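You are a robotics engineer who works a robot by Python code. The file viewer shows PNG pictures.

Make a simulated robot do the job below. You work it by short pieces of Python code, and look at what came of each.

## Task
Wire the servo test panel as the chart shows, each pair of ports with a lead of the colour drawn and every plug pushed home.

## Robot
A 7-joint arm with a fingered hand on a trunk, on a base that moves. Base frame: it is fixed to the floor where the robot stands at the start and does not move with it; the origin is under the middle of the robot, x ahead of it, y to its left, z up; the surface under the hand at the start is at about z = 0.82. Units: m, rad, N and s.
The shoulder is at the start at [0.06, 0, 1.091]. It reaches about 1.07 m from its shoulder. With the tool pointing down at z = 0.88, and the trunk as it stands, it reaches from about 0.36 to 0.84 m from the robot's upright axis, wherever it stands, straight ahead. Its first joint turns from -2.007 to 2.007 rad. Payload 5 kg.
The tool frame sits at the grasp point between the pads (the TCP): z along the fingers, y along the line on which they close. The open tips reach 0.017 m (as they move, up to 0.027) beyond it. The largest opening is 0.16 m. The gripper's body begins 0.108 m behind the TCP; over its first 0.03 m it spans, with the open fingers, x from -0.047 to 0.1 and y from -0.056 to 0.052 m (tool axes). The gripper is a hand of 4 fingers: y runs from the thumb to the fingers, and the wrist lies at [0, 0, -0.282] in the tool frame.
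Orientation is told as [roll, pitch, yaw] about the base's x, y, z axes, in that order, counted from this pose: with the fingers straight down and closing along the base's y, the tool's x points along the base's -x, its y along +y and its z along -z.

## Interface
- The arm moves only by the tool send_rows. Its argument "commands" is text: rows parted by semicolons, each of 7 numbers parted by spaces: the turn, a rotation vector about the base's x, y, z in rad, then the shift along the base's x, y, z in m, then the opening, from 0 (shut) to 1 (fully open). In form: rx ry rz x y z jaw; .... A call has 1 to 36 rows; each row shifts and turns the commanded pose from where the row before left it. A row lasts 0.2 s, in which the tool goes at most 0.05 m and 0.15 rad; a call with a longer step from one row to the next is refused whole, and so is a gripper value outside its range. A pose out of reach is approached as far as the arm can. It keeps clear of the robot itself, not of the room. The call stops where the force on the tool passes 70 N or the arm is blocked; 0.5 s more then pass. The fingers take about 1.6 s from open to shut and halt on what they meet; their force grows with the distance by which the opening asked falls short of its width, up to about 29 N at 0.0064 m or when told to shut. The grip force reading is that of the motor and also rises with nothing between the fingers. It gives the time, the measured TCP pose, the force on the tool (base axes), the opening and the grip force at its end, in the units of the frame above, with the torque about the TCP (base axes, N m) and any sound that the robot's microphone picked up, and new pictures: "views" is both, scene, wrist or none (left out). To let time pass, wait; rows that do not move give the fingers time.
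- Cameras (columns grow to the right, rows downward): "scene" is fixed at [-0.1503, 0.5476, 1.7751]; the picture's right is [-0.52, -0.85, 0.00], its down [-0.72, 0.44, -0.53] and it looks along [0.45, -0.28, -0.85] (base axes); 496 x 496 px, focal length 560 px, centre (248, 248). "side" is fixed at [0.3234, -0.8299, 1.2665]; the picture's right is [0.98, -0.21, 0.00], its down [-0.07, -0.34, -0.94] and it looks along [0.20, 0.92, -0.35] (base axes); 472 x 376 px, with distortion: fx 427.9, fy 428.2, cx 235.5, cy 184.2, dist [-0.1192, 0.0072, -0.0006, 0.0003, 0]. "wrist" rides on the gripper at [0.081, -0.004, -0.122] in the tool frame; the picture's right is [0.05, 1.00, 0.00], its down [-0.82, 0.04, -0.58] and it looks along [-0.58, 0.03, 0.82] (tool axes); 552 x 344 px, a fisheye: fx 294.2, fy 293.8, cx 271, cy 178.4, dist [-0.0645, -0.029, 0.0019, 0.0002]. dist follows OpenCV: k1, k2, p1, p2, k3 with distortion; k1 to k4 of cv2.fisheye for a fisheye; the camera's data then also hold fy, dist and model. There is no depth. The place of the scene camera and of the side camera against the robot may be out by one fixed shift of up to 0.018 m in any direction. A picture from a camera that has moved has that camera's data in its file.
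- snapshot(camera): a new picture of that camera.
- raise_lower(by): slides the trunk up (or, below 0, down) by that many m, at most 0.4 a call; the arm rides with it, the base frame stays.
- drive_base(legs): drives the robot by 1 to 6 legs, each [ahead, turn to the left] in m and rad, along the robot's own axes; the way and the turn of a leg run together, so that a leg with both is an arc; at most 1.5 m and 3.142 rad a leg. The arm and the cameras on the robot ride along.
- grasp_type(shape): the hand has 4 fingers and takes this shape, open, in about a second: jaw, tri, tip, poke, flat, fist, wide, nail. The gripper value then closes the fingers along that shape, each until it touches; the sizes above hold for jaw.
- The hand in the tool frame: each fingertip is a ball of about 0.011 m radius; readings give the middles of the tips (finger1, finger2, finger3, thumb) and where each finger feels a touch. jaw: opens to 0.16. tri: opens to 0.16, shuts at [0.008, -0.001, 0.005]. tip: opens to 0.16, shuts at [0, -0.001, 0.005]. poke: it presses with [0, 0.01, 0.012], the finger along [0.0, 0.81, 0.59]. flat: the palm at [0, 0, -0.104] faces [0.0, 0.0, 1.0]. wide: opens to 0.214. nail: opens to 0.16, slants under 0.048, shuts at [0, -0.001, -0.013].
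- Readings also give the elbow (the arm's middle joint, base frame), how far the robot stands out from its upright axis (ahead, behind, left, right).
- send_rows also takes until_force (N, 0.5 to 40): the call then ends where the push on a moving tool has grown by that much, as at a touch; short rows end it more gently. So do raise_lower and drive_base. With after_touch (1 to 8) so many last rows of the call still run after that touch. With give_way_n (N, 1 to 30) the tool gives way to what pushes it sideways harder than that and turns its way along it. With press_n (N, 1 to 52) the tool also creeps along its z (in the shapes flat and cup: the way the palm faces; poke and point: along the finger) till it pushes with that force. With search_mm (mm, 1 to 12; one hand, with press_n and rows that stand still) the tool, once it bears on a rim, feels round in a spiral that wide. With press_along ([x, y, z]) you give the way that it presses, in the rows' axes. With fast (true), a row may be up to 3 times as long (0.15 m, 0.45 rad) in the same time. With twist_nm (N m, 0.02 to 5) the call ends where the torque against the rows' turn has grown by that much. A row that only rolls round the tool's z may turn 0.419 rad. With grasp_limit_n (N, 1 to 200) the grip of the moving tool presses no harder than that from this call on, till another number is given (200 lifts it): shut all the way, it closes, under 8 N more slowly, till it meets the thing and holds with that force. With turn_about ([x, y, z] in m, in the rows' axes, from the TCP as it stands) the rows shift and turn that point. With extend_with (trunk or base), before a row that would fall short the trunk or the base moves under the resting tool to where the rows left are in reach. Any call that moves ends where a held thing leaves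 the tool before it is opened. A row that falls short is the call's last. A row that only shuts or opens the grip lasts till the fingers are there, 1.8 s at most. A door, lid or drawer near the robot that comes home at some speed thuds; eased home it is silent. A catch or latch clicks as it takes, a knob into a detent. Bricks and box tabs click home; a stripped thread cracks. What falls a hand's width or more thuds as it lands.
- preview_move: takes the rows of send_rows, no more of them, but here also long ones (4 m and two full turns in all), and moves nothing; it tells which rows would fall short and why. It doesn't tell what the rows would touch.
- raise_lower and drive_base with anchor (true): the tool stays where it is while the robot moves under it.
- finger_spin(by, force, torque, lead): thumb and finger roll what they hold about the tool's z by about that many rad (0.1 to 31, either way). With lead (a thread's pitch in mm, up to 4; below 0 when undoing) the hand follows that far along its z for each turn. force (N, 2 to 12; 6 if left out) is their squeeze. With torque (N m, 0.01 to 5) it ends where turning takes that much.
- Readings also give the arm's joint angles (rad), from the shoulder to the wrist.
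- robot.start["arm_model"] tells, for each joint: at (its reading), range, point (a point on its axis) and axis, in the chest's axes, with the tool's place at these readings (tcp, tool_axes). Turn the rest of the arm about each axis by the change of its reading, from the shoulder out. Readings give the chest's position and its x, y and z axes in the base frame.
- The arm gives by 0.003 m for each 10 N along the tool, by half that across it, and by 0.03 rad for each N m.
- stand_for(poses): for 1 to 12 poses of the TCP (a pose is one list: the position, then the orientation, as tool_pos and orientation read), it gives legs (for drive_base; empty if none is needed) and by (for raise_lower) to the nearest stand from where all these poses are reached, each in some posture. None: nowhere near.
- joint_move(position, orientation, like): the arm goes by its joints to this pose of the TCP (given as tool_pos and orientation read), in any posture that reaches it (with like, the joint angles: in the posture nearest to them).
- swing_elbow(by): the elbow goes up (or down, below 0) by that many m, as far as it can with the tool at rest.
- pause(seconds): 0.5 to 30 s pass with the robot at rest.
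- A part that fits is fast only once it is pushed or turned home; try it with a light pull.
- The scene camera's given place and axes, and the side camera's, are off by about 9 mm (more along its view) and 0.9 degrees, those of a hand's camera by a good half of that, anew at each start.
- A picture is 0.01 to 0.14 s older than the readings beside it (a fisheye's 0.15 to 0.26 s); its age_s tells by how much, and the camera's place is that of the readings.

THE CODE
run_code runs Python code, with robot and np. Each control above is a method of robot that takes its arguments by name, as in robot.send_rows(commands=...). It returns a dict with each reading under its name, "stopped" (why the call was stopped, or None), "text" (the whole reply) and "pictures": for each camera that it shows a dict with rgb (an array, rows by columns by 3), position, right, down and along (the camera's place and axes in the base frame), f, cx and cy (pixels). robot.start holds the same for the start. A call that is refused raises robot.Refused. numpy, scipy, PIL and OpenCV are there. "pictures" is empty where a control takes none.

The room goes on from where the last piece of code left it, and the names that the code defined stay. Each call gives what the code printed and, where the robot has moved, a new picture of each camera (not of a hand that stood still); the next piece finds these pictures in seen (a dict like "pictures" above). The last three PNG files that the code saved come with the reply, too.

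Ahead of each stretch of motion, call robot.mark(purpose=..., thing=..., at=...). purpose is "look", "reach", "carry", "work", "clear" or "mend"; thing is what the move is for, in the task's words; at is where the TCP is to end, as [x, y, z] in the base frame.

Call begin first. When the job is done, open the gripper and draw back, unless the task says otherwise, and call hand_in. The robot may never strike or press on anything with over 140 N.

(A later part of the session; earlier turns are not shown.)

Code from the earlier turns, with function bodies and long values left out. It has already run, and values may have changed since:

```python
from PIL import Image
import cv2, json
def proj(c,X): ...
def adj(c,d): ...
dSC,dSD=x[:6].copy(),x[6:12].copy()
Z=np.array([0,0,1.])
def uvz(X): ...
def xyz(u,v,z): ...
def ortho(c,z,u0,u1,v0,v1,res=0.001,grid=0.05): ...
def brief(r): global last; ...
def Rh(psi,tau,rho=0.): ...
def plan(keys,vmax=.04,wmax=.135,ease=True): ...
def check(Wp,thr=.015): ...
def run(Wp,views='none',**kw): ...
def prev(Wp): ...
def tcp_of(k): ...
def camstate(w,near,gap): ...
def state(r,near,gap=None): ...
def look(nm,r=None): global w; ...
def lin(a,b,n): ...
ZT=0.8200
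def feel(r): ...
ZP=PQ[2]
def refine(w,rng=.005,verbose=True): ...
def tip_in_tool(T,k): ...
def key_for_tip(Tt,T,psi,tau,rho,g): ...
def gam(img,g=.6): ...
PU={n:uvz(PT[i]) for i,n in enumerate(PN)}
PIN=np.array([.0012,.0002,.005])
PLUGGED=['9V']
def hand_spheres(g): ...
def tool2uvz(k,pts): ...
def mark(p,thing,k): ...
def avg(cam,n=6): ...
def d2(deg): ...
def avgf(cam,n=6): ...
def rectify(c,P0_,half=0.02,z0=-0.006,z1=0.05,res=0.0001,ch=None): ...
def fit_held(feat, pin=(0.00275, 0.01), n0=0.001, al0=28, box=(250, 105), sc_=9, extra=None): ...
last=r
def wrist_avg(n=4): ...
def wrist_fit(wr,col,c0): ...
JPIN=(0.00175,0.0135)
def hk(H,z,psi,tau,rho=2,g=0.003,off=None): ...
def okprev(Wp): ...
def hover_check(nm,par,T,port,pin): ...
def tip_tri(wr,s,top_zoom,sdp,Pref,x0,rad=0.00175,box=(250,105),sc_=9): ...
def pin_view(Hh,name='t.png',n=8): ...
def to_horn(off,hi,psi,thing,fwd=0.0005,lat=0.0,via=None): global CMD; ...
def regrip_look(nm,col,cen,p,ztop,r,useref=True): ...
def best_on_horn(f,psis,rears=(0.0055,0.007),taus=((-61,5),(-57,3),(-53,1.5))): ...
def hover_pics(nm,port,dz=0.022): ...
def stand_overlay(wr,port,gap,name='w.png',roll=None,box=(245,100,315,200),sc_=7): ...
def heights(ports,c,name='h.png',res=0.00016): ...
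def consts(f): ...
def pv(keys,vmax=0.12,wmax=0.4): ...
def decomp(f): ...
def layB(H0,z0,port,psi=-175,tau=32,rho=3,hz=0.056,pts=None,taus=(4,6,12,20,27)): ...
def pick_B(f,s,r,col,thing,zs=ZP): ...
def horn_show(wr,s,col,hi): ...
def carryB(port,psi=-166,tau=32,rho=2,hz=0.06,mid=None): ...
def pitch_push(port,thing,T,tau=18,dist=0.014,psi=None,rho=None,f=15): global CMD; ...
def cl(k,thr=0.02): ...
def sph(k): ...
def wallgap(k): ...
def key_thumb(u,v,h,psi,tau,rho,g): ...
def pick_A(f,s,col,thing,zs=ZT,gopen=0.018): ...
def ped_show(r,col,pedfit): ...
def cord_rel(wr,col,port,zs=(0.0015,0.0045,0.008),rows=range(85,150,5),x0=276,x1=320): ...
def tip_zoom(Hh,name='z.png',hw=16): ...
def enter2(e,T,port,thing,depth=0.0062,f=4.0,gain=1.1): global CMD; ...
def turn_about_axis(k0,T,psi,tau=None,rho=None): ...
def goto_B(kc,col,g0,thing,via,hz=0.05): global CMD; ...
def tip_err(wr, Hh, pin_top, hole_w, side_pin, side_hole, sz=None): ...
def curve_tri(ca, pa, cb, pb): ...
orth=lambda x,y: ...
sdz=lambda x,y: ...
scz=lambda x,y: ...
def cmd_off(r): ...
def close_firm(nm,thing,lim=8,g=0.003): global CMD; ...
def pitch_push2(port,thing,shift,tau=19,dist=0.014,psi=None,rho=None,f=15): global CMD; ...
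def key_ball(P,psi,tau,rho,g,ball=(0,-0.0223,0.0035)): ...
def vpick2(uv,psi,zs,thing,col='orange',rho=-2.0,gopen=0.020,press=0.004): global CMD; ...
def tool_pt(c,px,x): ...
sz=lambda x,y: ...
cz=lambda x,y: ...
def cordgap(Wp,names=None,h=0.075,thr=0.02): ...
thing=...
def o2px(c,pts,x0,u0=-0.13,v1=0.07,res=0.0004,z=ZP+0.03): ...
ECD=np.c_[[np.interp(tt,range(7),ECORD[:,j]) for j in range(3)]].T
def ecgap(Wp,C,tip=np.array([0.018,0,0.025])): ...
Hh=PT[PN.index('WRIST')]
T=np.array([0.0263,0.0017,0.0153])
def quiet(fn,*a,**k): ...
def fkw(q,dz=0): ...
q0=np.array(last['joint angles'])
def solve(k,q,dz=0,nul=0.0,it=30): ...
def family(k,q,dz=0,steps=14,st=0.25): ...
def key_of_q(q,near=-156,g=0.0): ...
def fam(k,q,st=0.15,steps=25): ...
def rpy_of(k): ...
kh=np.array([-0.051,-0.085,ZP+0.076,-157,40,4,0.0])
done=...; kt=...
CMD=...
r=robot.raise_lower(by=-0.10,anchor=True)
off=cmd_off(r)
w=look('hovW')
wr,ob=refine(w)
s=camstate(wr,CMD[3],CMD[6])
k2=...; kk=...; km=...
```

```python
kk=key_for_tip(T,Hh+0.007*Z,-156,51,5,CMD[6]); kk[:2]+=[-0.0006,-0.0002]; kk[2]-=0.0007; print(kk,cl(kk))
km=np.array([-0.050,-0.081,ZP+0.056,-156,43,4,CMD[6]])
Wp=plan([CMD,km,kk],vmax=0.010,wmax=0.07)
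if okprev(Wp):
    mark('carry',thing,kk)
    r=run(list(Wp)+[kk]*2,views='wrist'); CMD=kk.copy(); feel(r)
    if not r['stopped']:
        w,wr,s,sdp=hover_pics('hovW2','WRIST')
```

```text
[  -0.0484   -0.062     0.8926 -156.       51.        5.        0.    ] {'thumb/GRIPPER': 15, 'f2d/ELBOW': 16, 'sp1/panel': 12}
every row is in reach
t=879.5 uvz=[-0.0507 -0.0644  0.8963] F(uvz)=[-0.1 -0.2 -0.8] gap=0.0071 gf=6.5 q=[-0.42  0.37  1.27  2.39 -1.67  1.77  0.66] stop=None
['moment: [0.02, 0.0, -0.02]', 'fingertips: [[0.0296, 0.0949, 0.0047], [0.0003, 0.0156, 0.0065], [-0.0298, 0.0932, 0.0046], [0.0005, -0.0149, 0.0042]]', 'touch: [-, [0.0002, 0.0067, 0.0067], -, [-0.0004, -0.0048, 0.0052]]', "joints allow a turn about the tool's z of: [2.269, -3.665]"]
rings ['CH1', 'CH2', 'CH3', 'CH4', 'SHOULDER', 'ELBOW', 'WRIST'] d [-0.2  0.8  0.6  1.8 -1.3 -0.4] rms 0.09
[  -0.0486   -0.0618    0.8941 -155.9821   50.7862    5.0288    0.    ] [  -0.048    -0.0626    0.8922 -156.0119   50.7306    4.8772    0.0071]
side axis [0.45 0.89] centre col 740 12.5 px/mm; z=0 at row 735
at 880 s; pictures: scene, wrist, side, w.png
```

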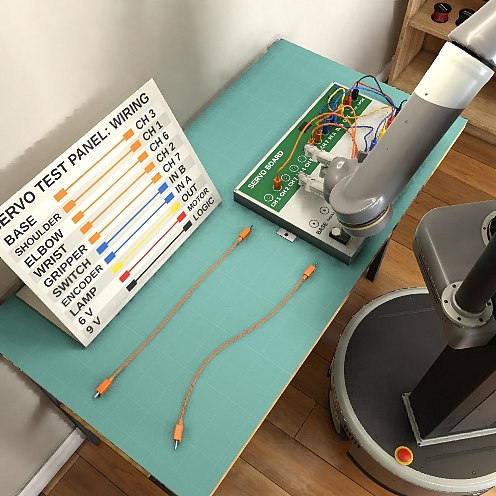

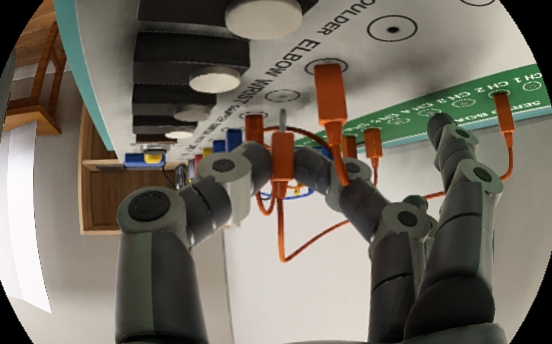

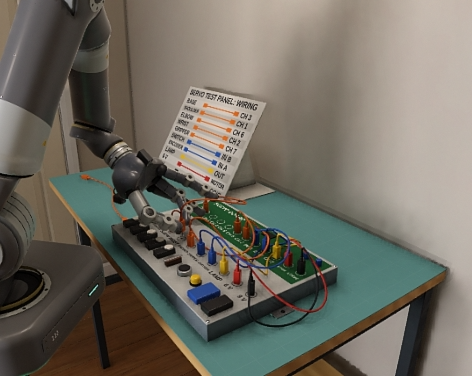

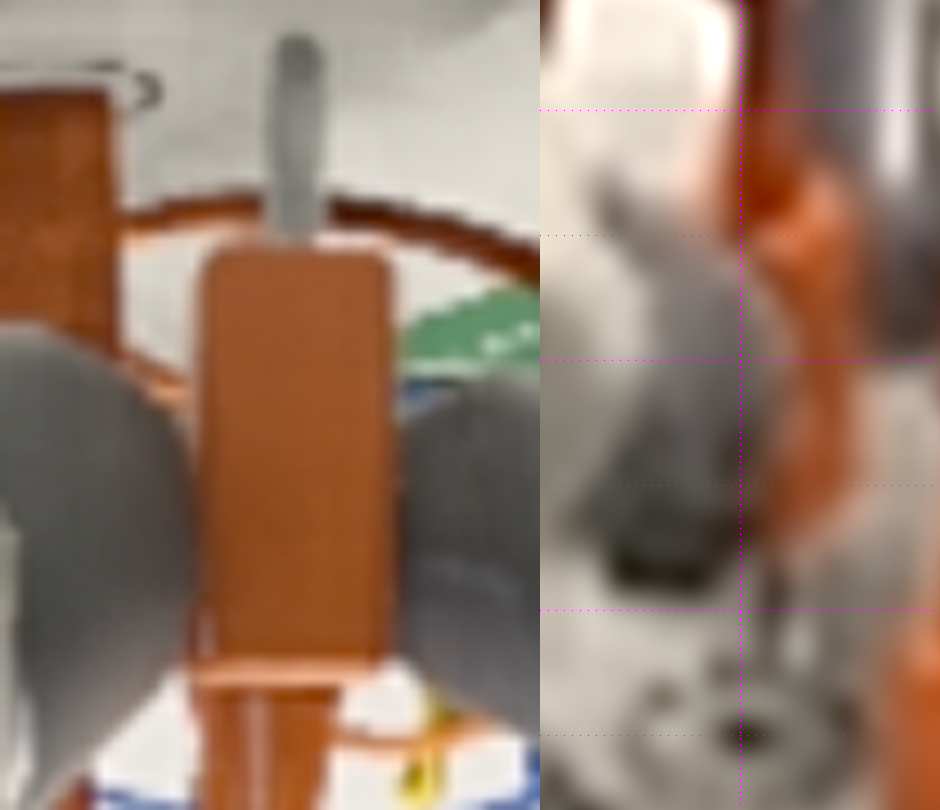

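```python
tip_zoom(Hh)
sdz=adj(avgf('side',12),dSD)
Y,xs,zs,e_=rectify(sdz,Hh,half=0.012,z0=-0.006,z1=0.018,res=0.00003)
Y=np.clip((Y-np.percentile(Y,1))/(np.percentile(Y,99)-np.percentile(Y,1)),0,1)
Image.fromarray((Y*255).astype(np.uint8)).save('t.png')
G=Y.mean(2)
for z in (0.0115,0.0095,0.008,0.0065,0.005,0.0):
    i=np.argmin(abs(zs-z)); print(z,np.round(G[i,300:620:16],2))
print(np.round(xs[300:620:16]*1000,1))
```

```text
hole px [298 181] side axis [0.45 0.89] 18 px/mm centre col 864
0.0115 [0.19 0.23 0.29 0.34 0.39 0.43 0.45 0.44 0.39 0.31 0.23 0.17 0.14 0.17 0.24 0.31 0.37 0.41 0.41 0.4 ]
0.0095 [0.6  0.59 0.59 0.58 0.57 0.56 0.53 0.48 0.41 0.33 0.25 0.21 0.22 0.27 0.35 0.44 0.49 0.5  0.48 0.44]
0.008 [0.75 0.71 0.68 0.65 0.63 0.61 0.58 0.54 0.46 0.38 0.32 0.29 0.32 0.41 0.52 0.61 0.65 0.63 0.57 0.49]
0.0065 [0.72 0.63 0.56 0.51 0.5  0.49 0.49 0.47 0.43 0.38 0.34 0.33 0.37 0.45 0.55 0.63 0.66 0.63 0.56 0.48]
0.005 [0.62 0.51 0.42 0.36 0.34 0.35 0.37 0.38 0.37 0.36 0.35 0.35 0.36 0.4  0.43 0.46 0.47 0.45 0.42 0.38]
0.0 [0.6  0.52 0.42 0.32 0.22 0.13 0.08 0.06 0.07 0.11 0.17 0.23 0.28 0.33 0.37 0.4  0.42 0.43 0.42 0.4 ]
[-3.  -2.5 -2.  -1.6 -1.1 -0.6 -0.1  0.4  0.8  1.3  1.8  2.3  2.8  3.2  3.7  4.2  4.7  5.2  5.6  6.1]
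at 880 s; pictures: z.png, t.png
```

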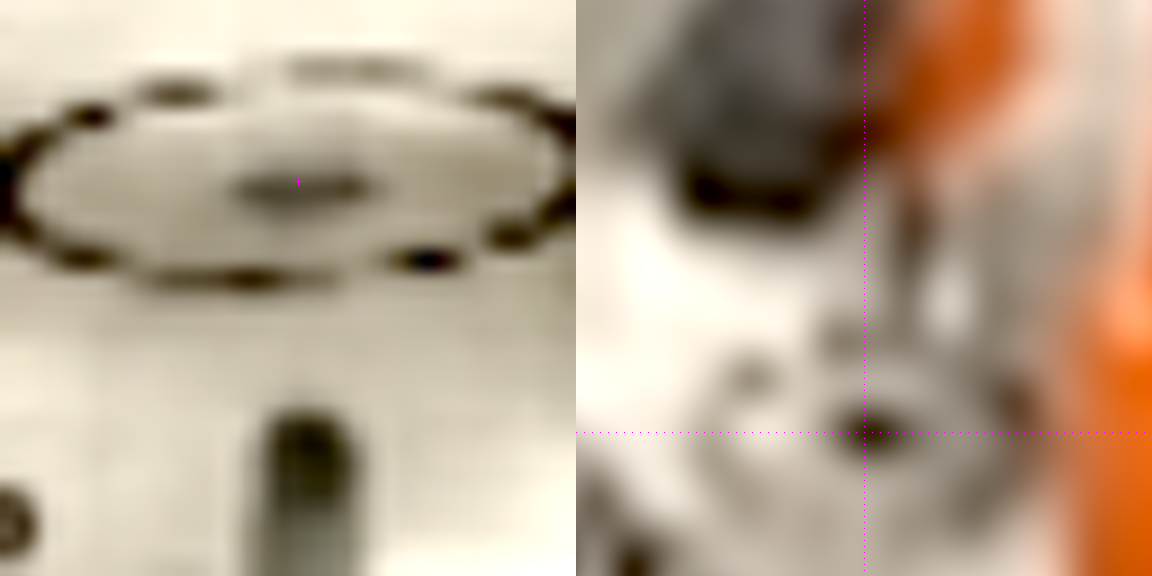

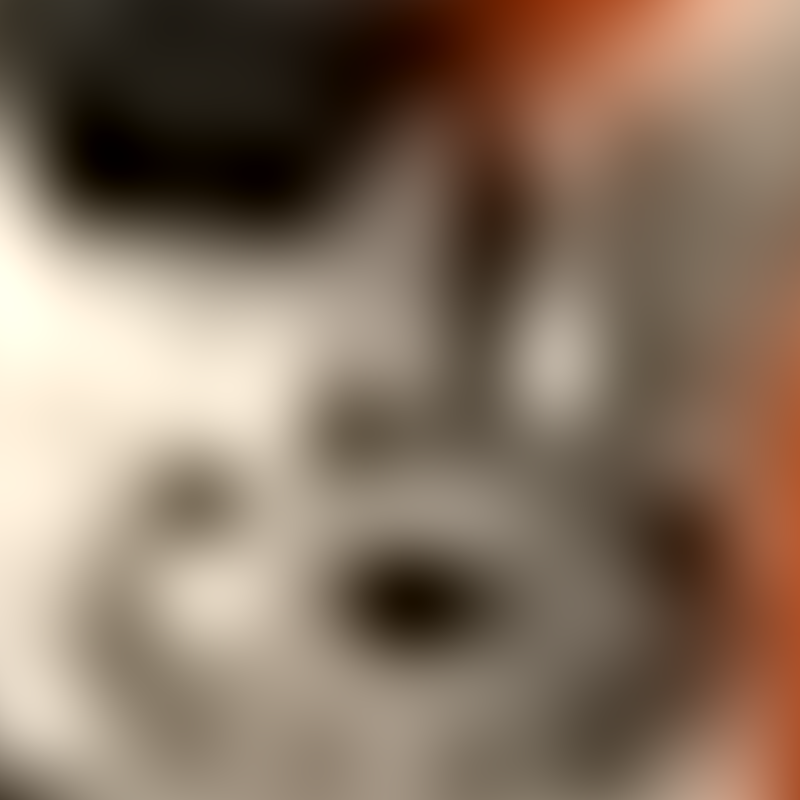

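```python
E=tip_err(wr,Hh,(308,410),(302,188),(900,None),(872,432))
Tm=tip_in_tool(Hh+(xyz(*(uvz(Hh)+E))-Hh),s); print(Tm,np.linalg.norm(Tm),np.degrees(np.arctan2(Tm[0],Tm[2])))
par,T2=fit_held(dict(tip=(297,34),fl=(200,248),fr=(395,250),rl=(196,663),rr=(386,663)),pin=JPIN,n0=0.0,al0=58)
print(np.round((tool2uvz(s,[T2+PIN])[0]-uvz(Hh))*1000,1))
```

```text
tip err mm [2.05 0.71 6.69] res [-0. -0. -0.]
[0.0253 0.001  0.0183] 0.031270299261318545 54.14746585538637
par [ 4.8  1.7  1.7 57.9 -1.6 -3. ] sd [0.3 0.2 0.6 1.3 0.4 2.3] tip [0.0263 0.001  0.0153] res [-0.2 -0.   0.2  0.5 -0.6  0.8 -0.1 -1.   0.5 -0.  -1.  -0.  -0.4]
[-0.6 -0.6  7.8]
at 880 s; pictures: none, as the robot has not moved
```

```python
k=CMD.copy(); k[:2]-=np.array([0.0018,0.0006]); k[2]-=0.0035
mark('carry',thing,k)
r=run([CMD,(CMD+k)/2,k,k,k],views='none'); CMD=k.copy()
s_old=s.copy()
w=look('wr_a'); wr,ob=refine(w); s=camstate(wr,CMD[3],CMD[6]); print(s,(s-s_old)[:3]*1000)
print('pred err',np.round((tool2uvz(s,[Tm+PIN])[0]-uvz(Hh))*1000,1))
tip_zoom(Hh)
def side_prof(Hh,zz=(0.0095,0.008,0.0065,0.005,0.0035,0.002,0.0)):
    sdz=adj(avgf('side',12),dSD)
    Y,xs,zs,e_=rectify(sdz,Hh,half=0.012,z0=-0.006,z1=0.018,res=0.00003)
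    Y=np.clip((Y-np.percentile(Y,1))/(np.percentile(Y,99)-np.percentile(Y,1)),0,1); G=Y.mean(2)
    for z in zz:
        i=np.argmin(abs(zs-z)); print('%.4f'%z,' '.join('%4.2f'%x for x in G[i,272:560:16]))
    print('      ',' '.join('%4.1f'%x for x in xs[272:560:16]*1000))
side_prof(Hh)
```

```text
t=880.4 uvz=[-0.0531 -0.0633  0.8929] F(uvz)=[ 0.8 -0.9 -0.5] gap=0.0071 gf=6.3 q=[-0.44  0.38  1.25  2.39 -1.67  1.78  0.67] stop=None
rings ['CH1', 'CH2', 'CH3', 'SHOULDER', 'ELBOW', 'WRIST'] d [-1.1  0.4  0.4  0.8 -1.9 -1.1] rms 0.11
[  -0.05     -0.0621    0.8907 -155.9624   50.8045    5.0547    0.    ] [-1.3664 -0.3507 -3.4205]
pred err [0.7 0.4 3.3]
hole px [293 191] side axis [0.45 0.89] 18 px/mm centre col 864
0.0095 0.22 0.29 0.38 0.47 0.51 0.50 0.42 0.31 0.20 0.13 0.13 0.18 0.25 0.33 0.38 0.40 0.41 0.40
0.0080 0.52 0.55 0.58 0.61 0.60 0.55 0.45 0.33 0.22 0.16 0.16 0.20 0.27 0.33 0.38 0.41 0.42 0.42
0.0065 0.71 0.68 0.65 0.61 0.56 0.49 0.41 0.32 0.24 0.20 0.21 0.24 0.28 0.32 0.35 0.37 0.37 0.37
0.0050 0.69 0.65 0.60 0.55 0.50 0.45 0.40 0.35 0.32 0.29 0.29 0.29 0.29 0.30 0.30 0.29 0.28 0.28
0.0035 0.59 0.60 0.59 0.58 0.56 0.54 0.51 0.49 0.46 0.43 0.40 0.37 0.35 0.34 0.33 0.34 0.34 0.34
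0.0020 0.58 0.58 0.57 0.54 0.51 0.48 0.45 0.41 0.38 0.36 0.34 0.32 0.32 0.34 0.37 0.41 0.44 0.46
0.0000 0.64 0.58 0.50 0.42 0.33 0.24 0.16 0.10 0.07 0.08 0.11 0.17 0.23 0.28 0.34 0.38 0.42 0.45
       -3.8 -3.4 -2.9 -2.4 -1.9 -1.4 -1.0 -0.5  0.0  0.5  1.0  1.4  1.9  2.4  2.9  3.4  3.8  4.3
at 880 s; pictures: scene, wrist, side, z.png
```

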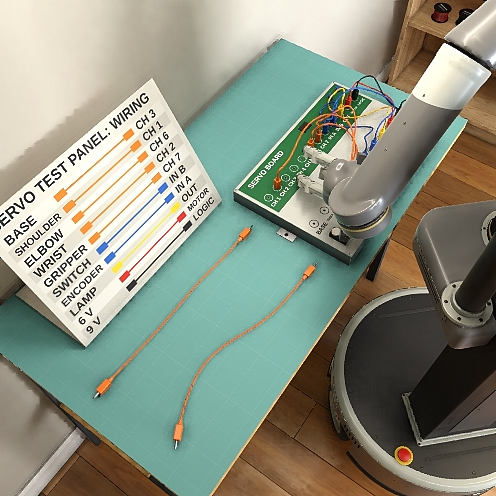

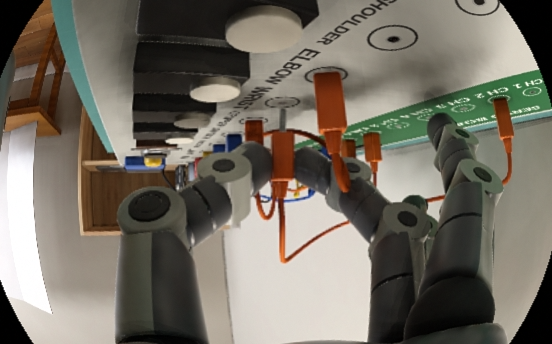

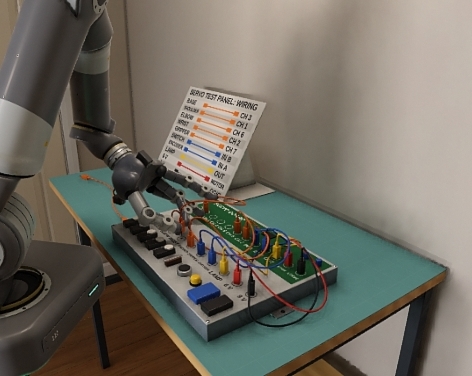

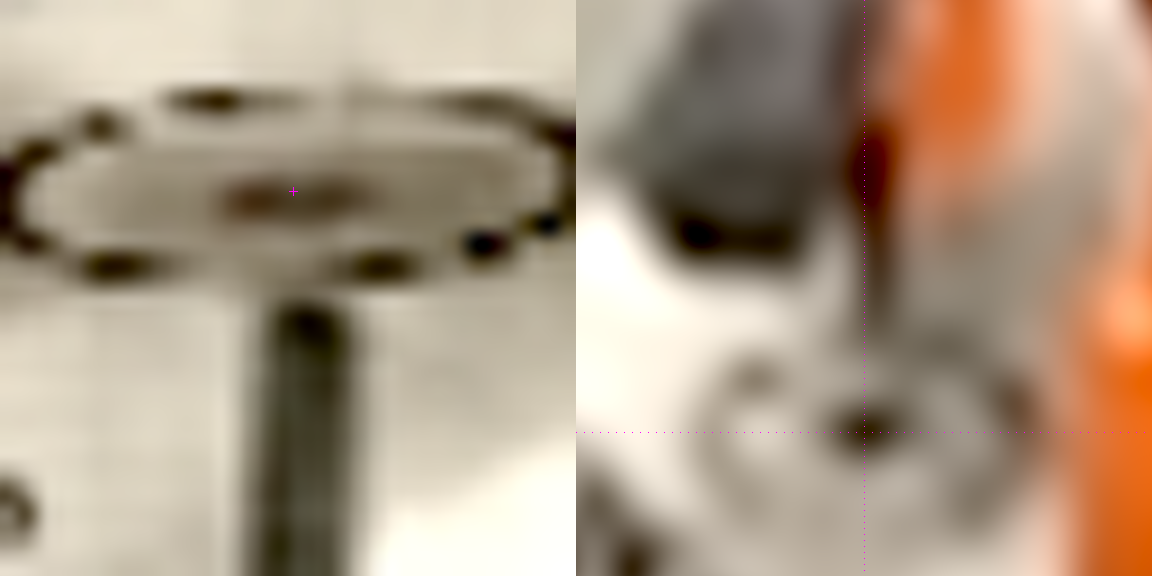

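```python
T=Tm.copy()
r,w,wr,s,dep=enter2(np.array([0.0,0.00032,0.003]),T,'WRIST',thing,depth=0.006,f=3.0)
print(cmd_off(r))
```

```text
t=882.9 uvz=[-0.0532 -0.0642  0.8854] F(uvz)=[ 0.1 -0.4  0.6] gap=0.0072 gf=8.8 q=[-0.46  0.4   1.23  2.39 -1.69  1.78  0.7 ] stop=stopped in row 10: the force on the tool changed by as much as was asked; the commanded pose now lies on the row's line, as far along as the tool got
rings ['CH1', 'CH2', 'CH3', 'SHOULDER', 'ELBOW', 'WRIST'] d [-1.9 -0.4  0.5  1.  -2.  -0.1] rms 0.08
tip depth mm 4.1 []
['moment: [0.06, 0.01, -0.04]', 'fingertips: [[0.0296, 0.0949, 0.0047], [0.0003, 0.0156, 0.0065], [-0.0307, 0.0951, 0.0042], [0.0005, -0.0149, 0.0042]]', 'touch: [-, [-0.0002, 0.0077, 0.006], -, [-0.0003, -0.0044, 0.0053]]', "joints allow a turn about the tool's z of: [2.269, -3.665]"]
[-0.0001 -0.0001  0.001 ]
at 883 s; pictures: scene, wrist, side, w.png
```

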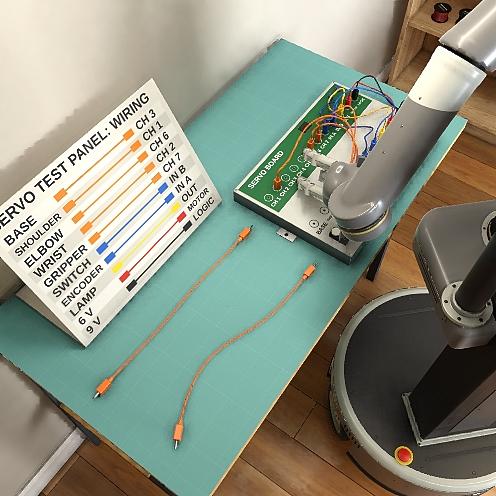

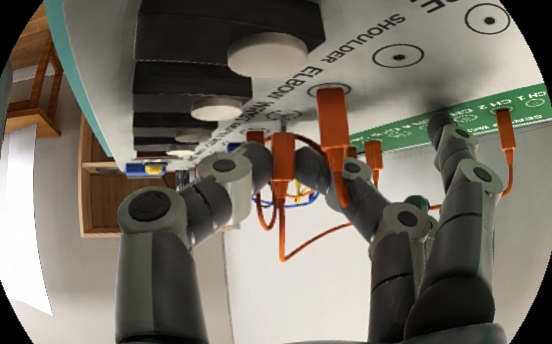

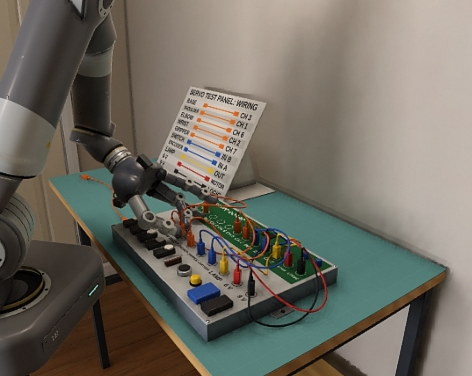

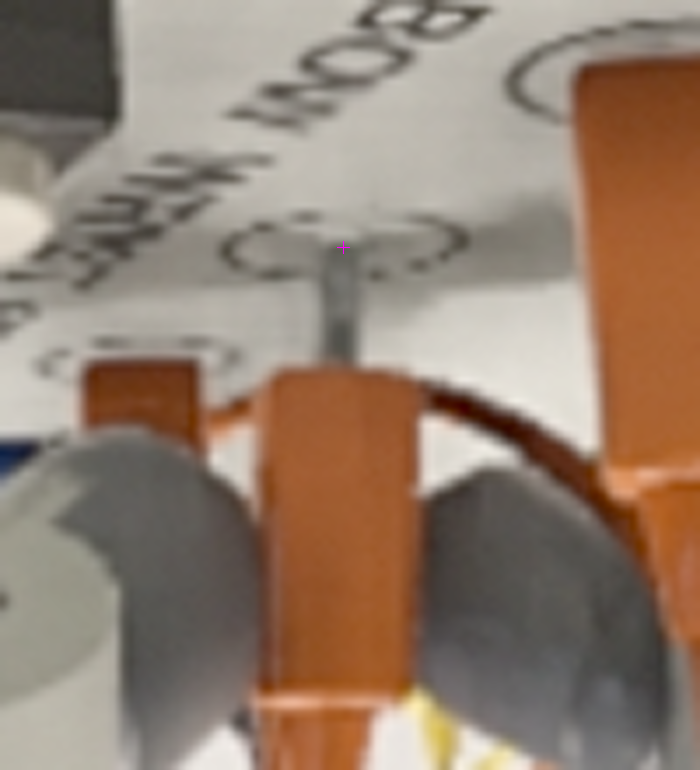

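```python
print(s); CMD[2]+=0.0004
out=pitch_push2('WRIST',thing,np.array([-0.0036,0.0006]),tau=21,dist=0.0150,rho=3,f=16)
```

```text
[  -0.0501   -0.0628    0.8834 -155.9468   50.7234    5.0857    0.    ]
rows 1 tight: {'fing/panel': (9, 0), 'thumb/panel': (8, 0), 'thumb/servos': (11, 0), 'f2d/ELBOW': (14, 0), 'sp1/panel': (4, 0)}
every row is in reach
t=884.8 uvz=[-0.0543 -0.0629  0.887 ] F(uvz)=[2.6 0.2 1.2] gap=0.0065 gf=14.0 q=[ 0.34  0.56  1.83  2.37 -1.4   1.48  0.41] stop=None
['moment: [-0.11, -0.03, 0.02]', 'fingertips: [[0.0296, 0.0949, 0.0047], [0.0003, 0.0156, 0.0065], [-0.0305, 0.0939, 0.0051], [0.0004, -0.0144, 0.0036]]', 'touch: [-, [0.0005, 0.0071, 0.0055], -, [-0.0004, -0.0049, 0.0044]]', "joints allow a turn about the tool's z of: [2.793, -3.316]"]
t=887.2 uvz=[-0.0547 -0.0637  0.8762] F(uvz)=[ 3.5 -1.  16.5] gap=0.0075 gf=16.0 q=[ 0.3   0.56  1.78  2.38 -1.41  1.44  0.45] stop=None
['moment: [-0.08, -0.05, 0.01]', 'fingertips: [[0.0296, 0.0949, 0.0047], [0.0003, 0.0156, 0.0065], [-0.0305, 0.0939, 0.0051], [-0.0004, -0.0125, 0.0031]]', 'touch: [-, [0.0007, 0.0081, 0.0039], -, [0.0005, -0.0065, 0.0069]]', "joints allow a turn about the tool's z of: [2.618, -3.491]"]
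rings ['CH1', 'CH2', 'CH4', 'CH5', 'SHOULDER', 'ELBOW'] d [-0.3 -1.3  0.4  2.3 -2.8 -3.1] rms 0.06
['heard: snap'] pinch h mm 16.2 cmd-act -7.0 tip depth None
at 887 s; pictures: scene, wrist, side, w.png, t.png
```

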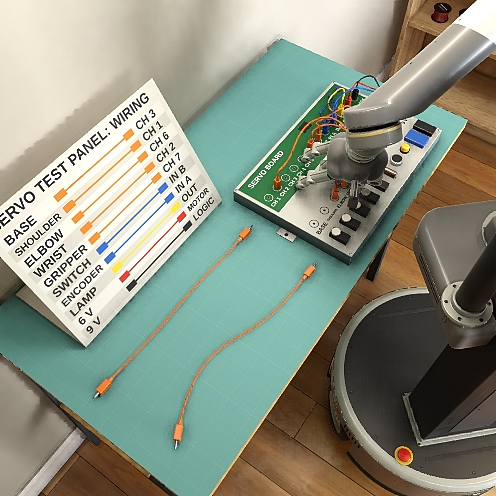

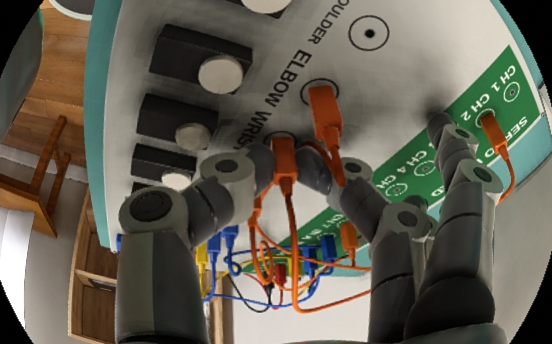

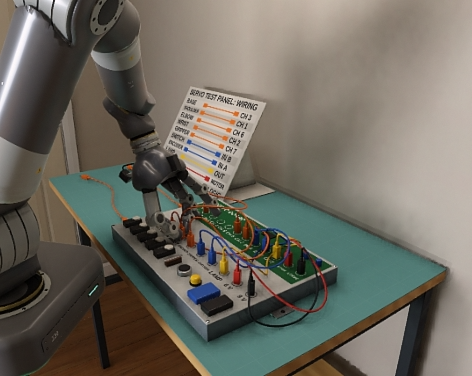

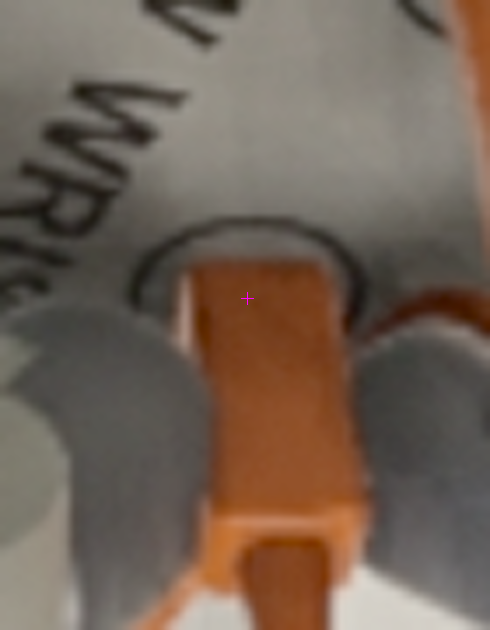

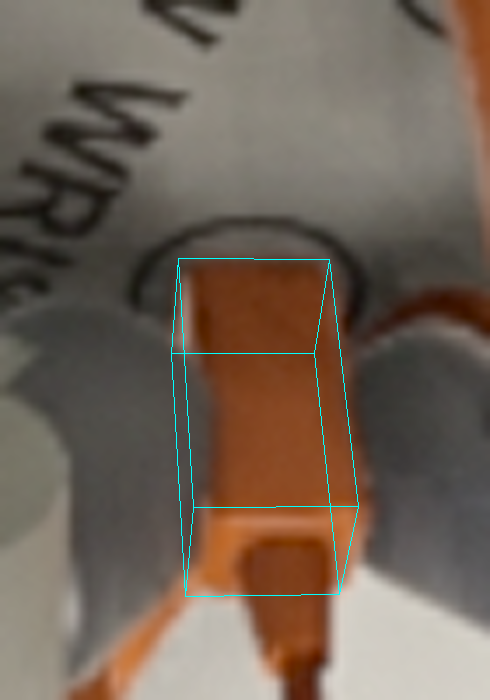

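```python
if 'WRIST' not in PLUGGED: PLUGGED.append('WRIST')
CMD[:3]+=cmd_off(last)
ka=CMD.copy(); ka[2]+=0.0062; ka[0]+=0.0006; kb=ka.copy(); kb[6]=0.022
kc=kb.copy(); kc[:2]+=0.012*d2(kb[3]); kc[2]+=0.022
kd=kb.copy(); kd[:2]+=0.03*d2(kb[3]); kd[2]+=0.062; kd[4]=16
ke=np.array([-0.115,-0.075,ZP+0.115,-140,8,1,0.022])
Wp=plan([kb,kc,kd,ke],vmax=0.025,wmax=0.12); check(Wp)
if okprev([CMD,ka,kb]+list(Wp[1:])):
    mark('clear',thing,ke)
    r=run([CMD,ka,kb]+list(Wp[1:]),views='wrist'); CMD=ke.copy(); feel(r)
    w=look('after_WRIST'); wr,ob=refine(w)
    Image.fromarray(cv2.resize(gam(w['rgb'],0.8),None,fx=2,fy=2,interpolation=cv2.INTER_CUBIC)).save('w2.png')
    sdp=adj(avgf('side',6),dSD); scp=adj(avg('scene',4),dSC)
    Image.fromarray(cv2.resize(gam(np.array(sdp['rgb']).astype(np.uint8),0.8)[170:330,120:340],None,fx=5,fy=5,interpolation=cv2.INTER_CUBIC)).save('s2.png')
    Image.fromarray(gam(ortho(scp,ZT+0.006,-0.75,0.05,-0.22,0.22,0.0007,0.05),0.8)).save('t.png')
```

```text
rows 8 tight: {'fing/panel': (7, 0), 'fing/ELBOW': (9, 2), 'fing/WRIST': (-1, 1), 'thumb/panel': (5, 0), 'thumb/servos': (6, 0), 'thumb/WRIST': (6, 0), 'f2d/ELBOW': (14, 1), 'thd/servos': (13, 0), 'sp1/CH2': (2, 0)}
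every row is in reach
t=890.3 uvz=[-0.1147 -0.0745  0.9763] F(uvz)=[ 0.6 -0.5 -0.9] gap=0.0232 gf=0.0 q=[ 0.37  0.68  2.04  2.17 -1.26  1.69 -0.07] stop=None
['moment: [-0.07, 0.04, -0.06]', 'fingertips: [[0.0303, 0.1226, -0.0118], [-0.0008, 0.0221, 0.0061], [-0.0297, 0.1196, -0.01], [0.0002, -0.0244, 0.0045]]', "joints allow a turn about the tool's z of: [3.316, -2.967]"]
rings ['CH1', 'CH2', 'CH5', 'CH6', 'BASE', 'SHOULDER', 'ELBOW', 'WRIST'] d [ 1.7 -0.3  0.1 -1.8  1.4 -0.4] rms 0.13
at 890 s; pictures: scene, wrist, side, w2.png, s2.png, t.png
```

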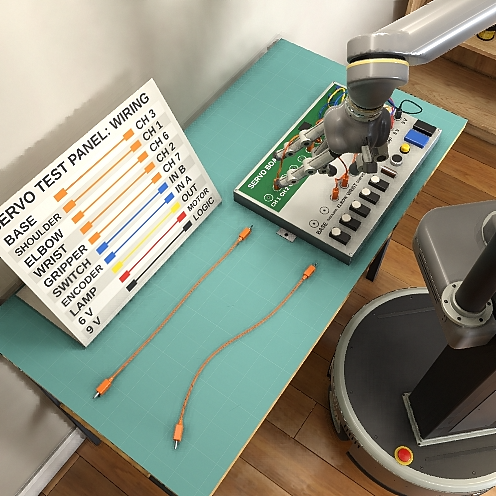

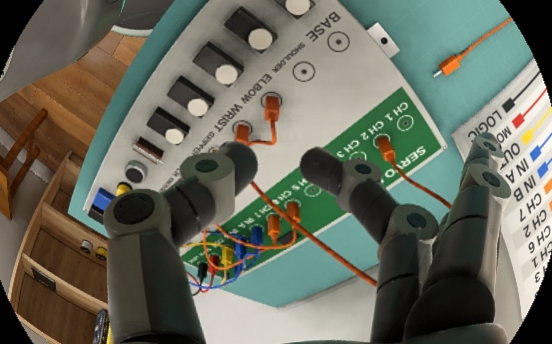

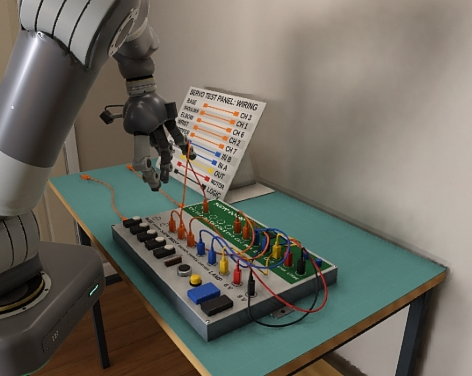

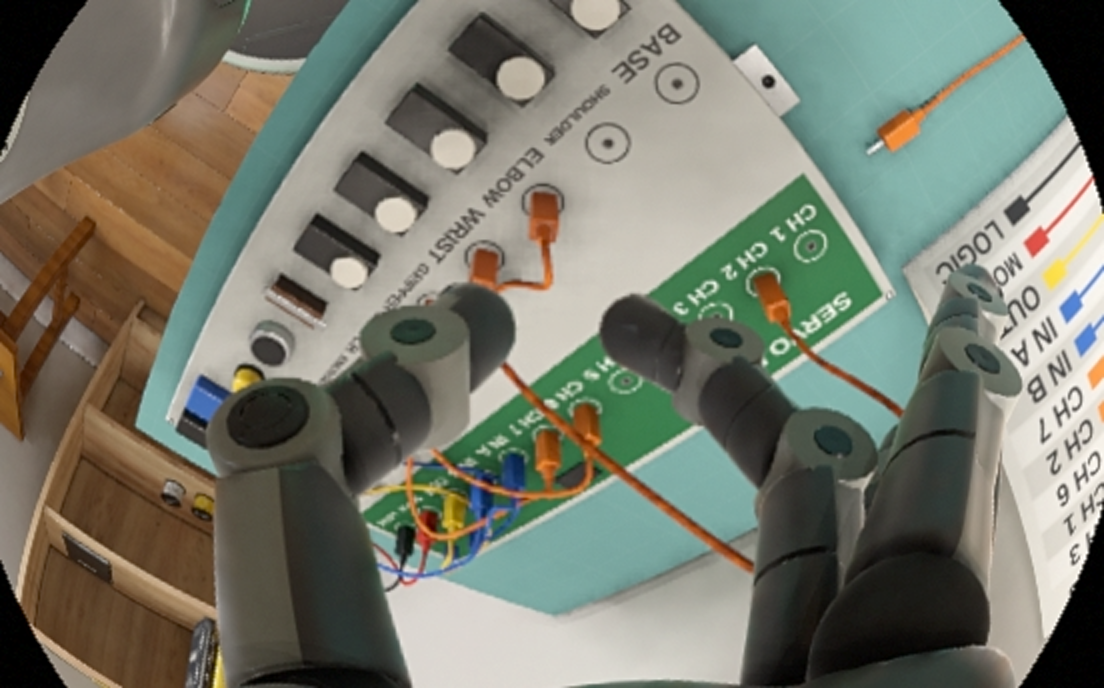

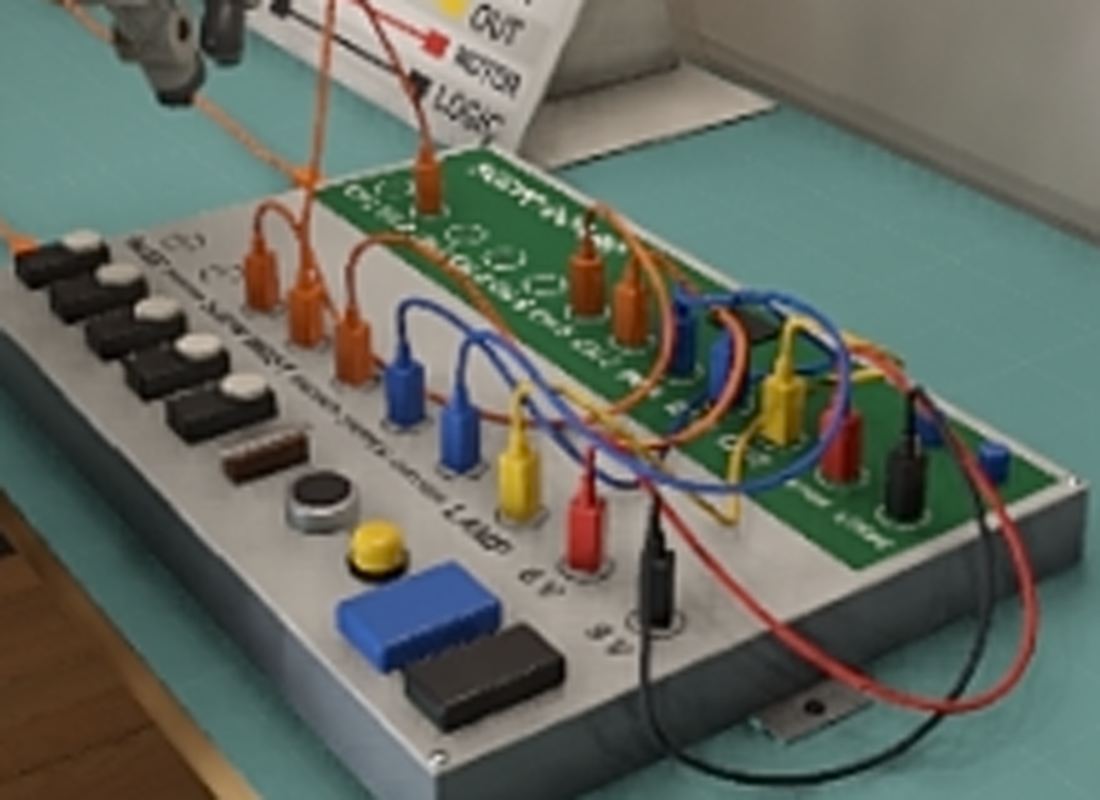

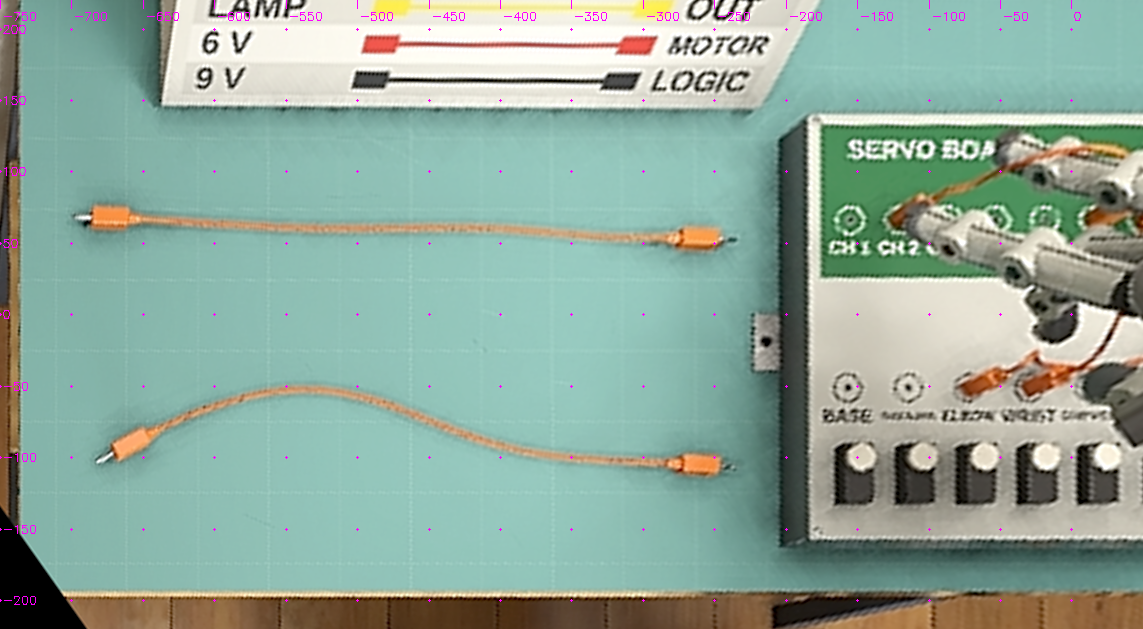

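```python
s=camstate(wr,CMD[3],CMD[6])
sc8=adj(avgf('scene',8),dSC); sd8=adj(avgf('side',8),dSD)
def crop(c,box,z,pts=None):
    im=cv2.resize(np.ascontiguousarray(gam(np.array(c['rgb']).astype(np.uint8),0.8)[box[1]:box[3],box[0]:box[2]]),None,fx=z,fy=z,interpolation=cv2.INTER_CUBIC)
    if pts is not None:
        for P_ in pts:
            q=((proj(c,P_)[0]-box[:2]+.5)*z).astype(int); cv2.drawMarker(im,(int(q[0]),int(q[1])),(255,0,255),cv2.MARKER_CROSS,7,1)
    return im
M=Rh(*s[3:6]); p_=tcp_of(s); pts=[p_+M@np.array(x[1:4]) for x in hand_spheres(0.022) if x[0].startswith('sp3')]
print([np.round(uvz(x)-[0,0,ZP],3) for x in pts])
a=crop(sc8,(260,100,380,210),7,pts); b=crop(sd8,(130,110,220,220),7,pts)
Image.fromarray(np.hstack([a,b])).save('t.png')
```

```text
[array([-0.17 ,  0.038,  0.139]), array([-0.161,  0.023,  0.161]), array([-0.149,  0.001,  0.191]), array([-0.138, -0.017,  0.215])]
at 890 s; pictures: t.png
```

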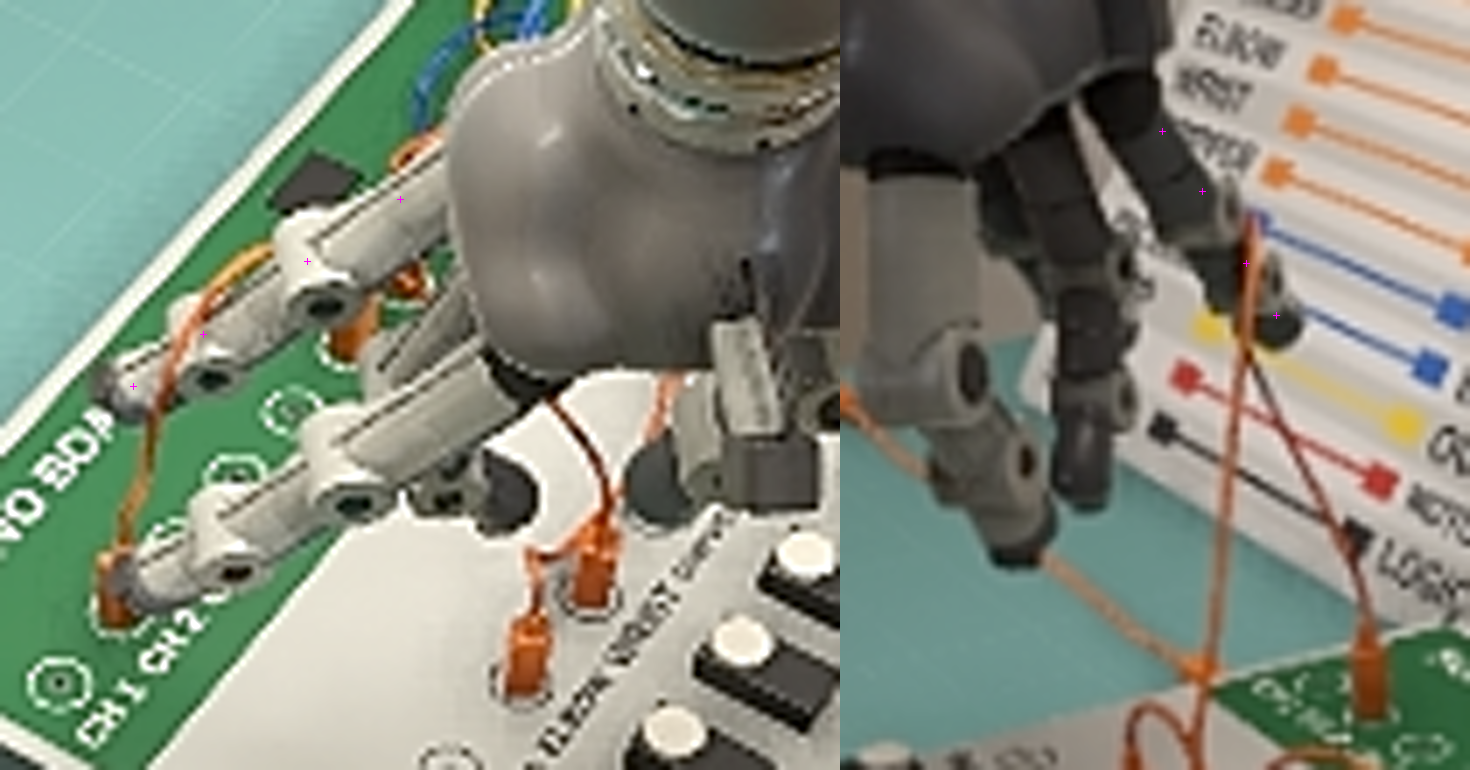

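```python
k1=np.array([-0.105,-0.06,ZP+0.100,-165,6,-5,0.018])
k2=np.array([-0.085,-0.03,ZP+0.102,-203,4,-16,0.002])
k3=np.array([-0.122,-0.072,ZP+0.128,-200,4,-18,0.002])
Wp=plan([CMD,k1,k2],vmax=0.025,wmax=0.12); Wq=plan([k2,k3],vmax=0.02,wmax=0.12)
for k in list(Wp)+list(Wq):
    j=tool2uvz(k,[(-0.03,0.1054,-0.035) if k[6]>0.01 else (-0.03,0.087,-0.023),(-0.03,0.095,0.004),(0.03,0.095,0.004)])
    L=np.linalg.norm(j[0]-np.r_[PU['CH2'][:2],ZP+0.034])+np.linalg.norm(j[0]-np.r_[PU['WRIST'][:2],ZP+0.034])
    print(np.round(j[0]-[0,0,ZP],3),'tips h',np.round(j[1:,2]-ZP,3),'L %.3f'%L)
check(list(Wp)+list(Wq))
if okprev(list(Wp)+[k2]+list(Wq[1:])):
    mark('mend','orange lead from WRIST to CH 2, cord caught on a finger',k3)
    r=run(list(Wp)+[k2]+list(Wq[1:]),views='wrist'); CMD=k3.copy(); feel(r)
    sc8=adj(avgf('scene',4),dSC); sd8=adj(avgf('side',4),dSD)
    Image.fromarray(np.hstack([crop(sc8,(250,90,400,230),5),crop(sd8,(130,120,290,260),5)])).save('t.png')
```

```text
[-0.163  0.021  0.161] tips h [0.122 0.114] L 0.318
[-0.157  0.026  0.157] tips h [0.118 0.11 ] L 0.308
[-0.144  0.034  0.149] tips h [0.11  0.103] L 0.290
[-0.13   0.042  0.142] tips h [0.103 0.096] L 0.276
[-0.116  0.049  0.136] tips h [0.098 0.092] L 0.267
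[-0.101  0.054  0.132] tips h [0.095 0.089] L 0.264
[-0.086  0.058  0.129] tips h [0.092 0.086] L 0.265
[-0.071  0.061  0.126] tips h [0.089 0.084] L 0.269
[-0.056  0.063  0.123] tips h [0.086 0.081] L 0.275
[-0.045  0.044  0.112] tips h [0.084 0.079] L 0.254
[-0.033  0.044  0.109] tips h [0.081 0.077] L 0.262
[-0.026  0.043  0.108] tips h [0.08  0.075] L 0.268
[-0.022  0.043  0.107] tips h [0.079 0.075] L 0.271
[-0.022  0.043  0.107] tips h [0.079 0.075] L 0.271
[-0.028  0.037  0.11 ] tips h [0.082 0.078] L 0.264
[-0.04   0.026  0.117] tips h [0.089 0.085] L 0.254
[-0.052  0.015  0.124] tips h [0.096 0.092] L 0.249
[-0.06   0.008  0.128] tips h [0.1   0.096] L 0.249
[-0.063  0.004  0.13 ] tips h [0.102 0.098] L 0.249
rows 18 tight: {}
every row is in reach
t=894.4 uvz=[-0.1194 -0.0714  0.989 ] F(uvz)=[-0.1 -0.6 -1.1] gap=0.0000 gf=15.8 q=[ 0.19  0.6   1.64  1.9  -0.95  1.86  0.54] stop=None
['moment: [0.02, 0.02, 0.0]', 'fingertips: [[0.0297, 0.1045, -0.0009], [0.0001, 0.0073, 0.0084], [-0.0309, 0.1087, -0.0019], [0.0005, -0.0087, 0.0045]]', "joints allow a turn about the tool's z of: [2.793, -3.665]"]
at 895 s; pictures: scene, wrist, side, t.png
```

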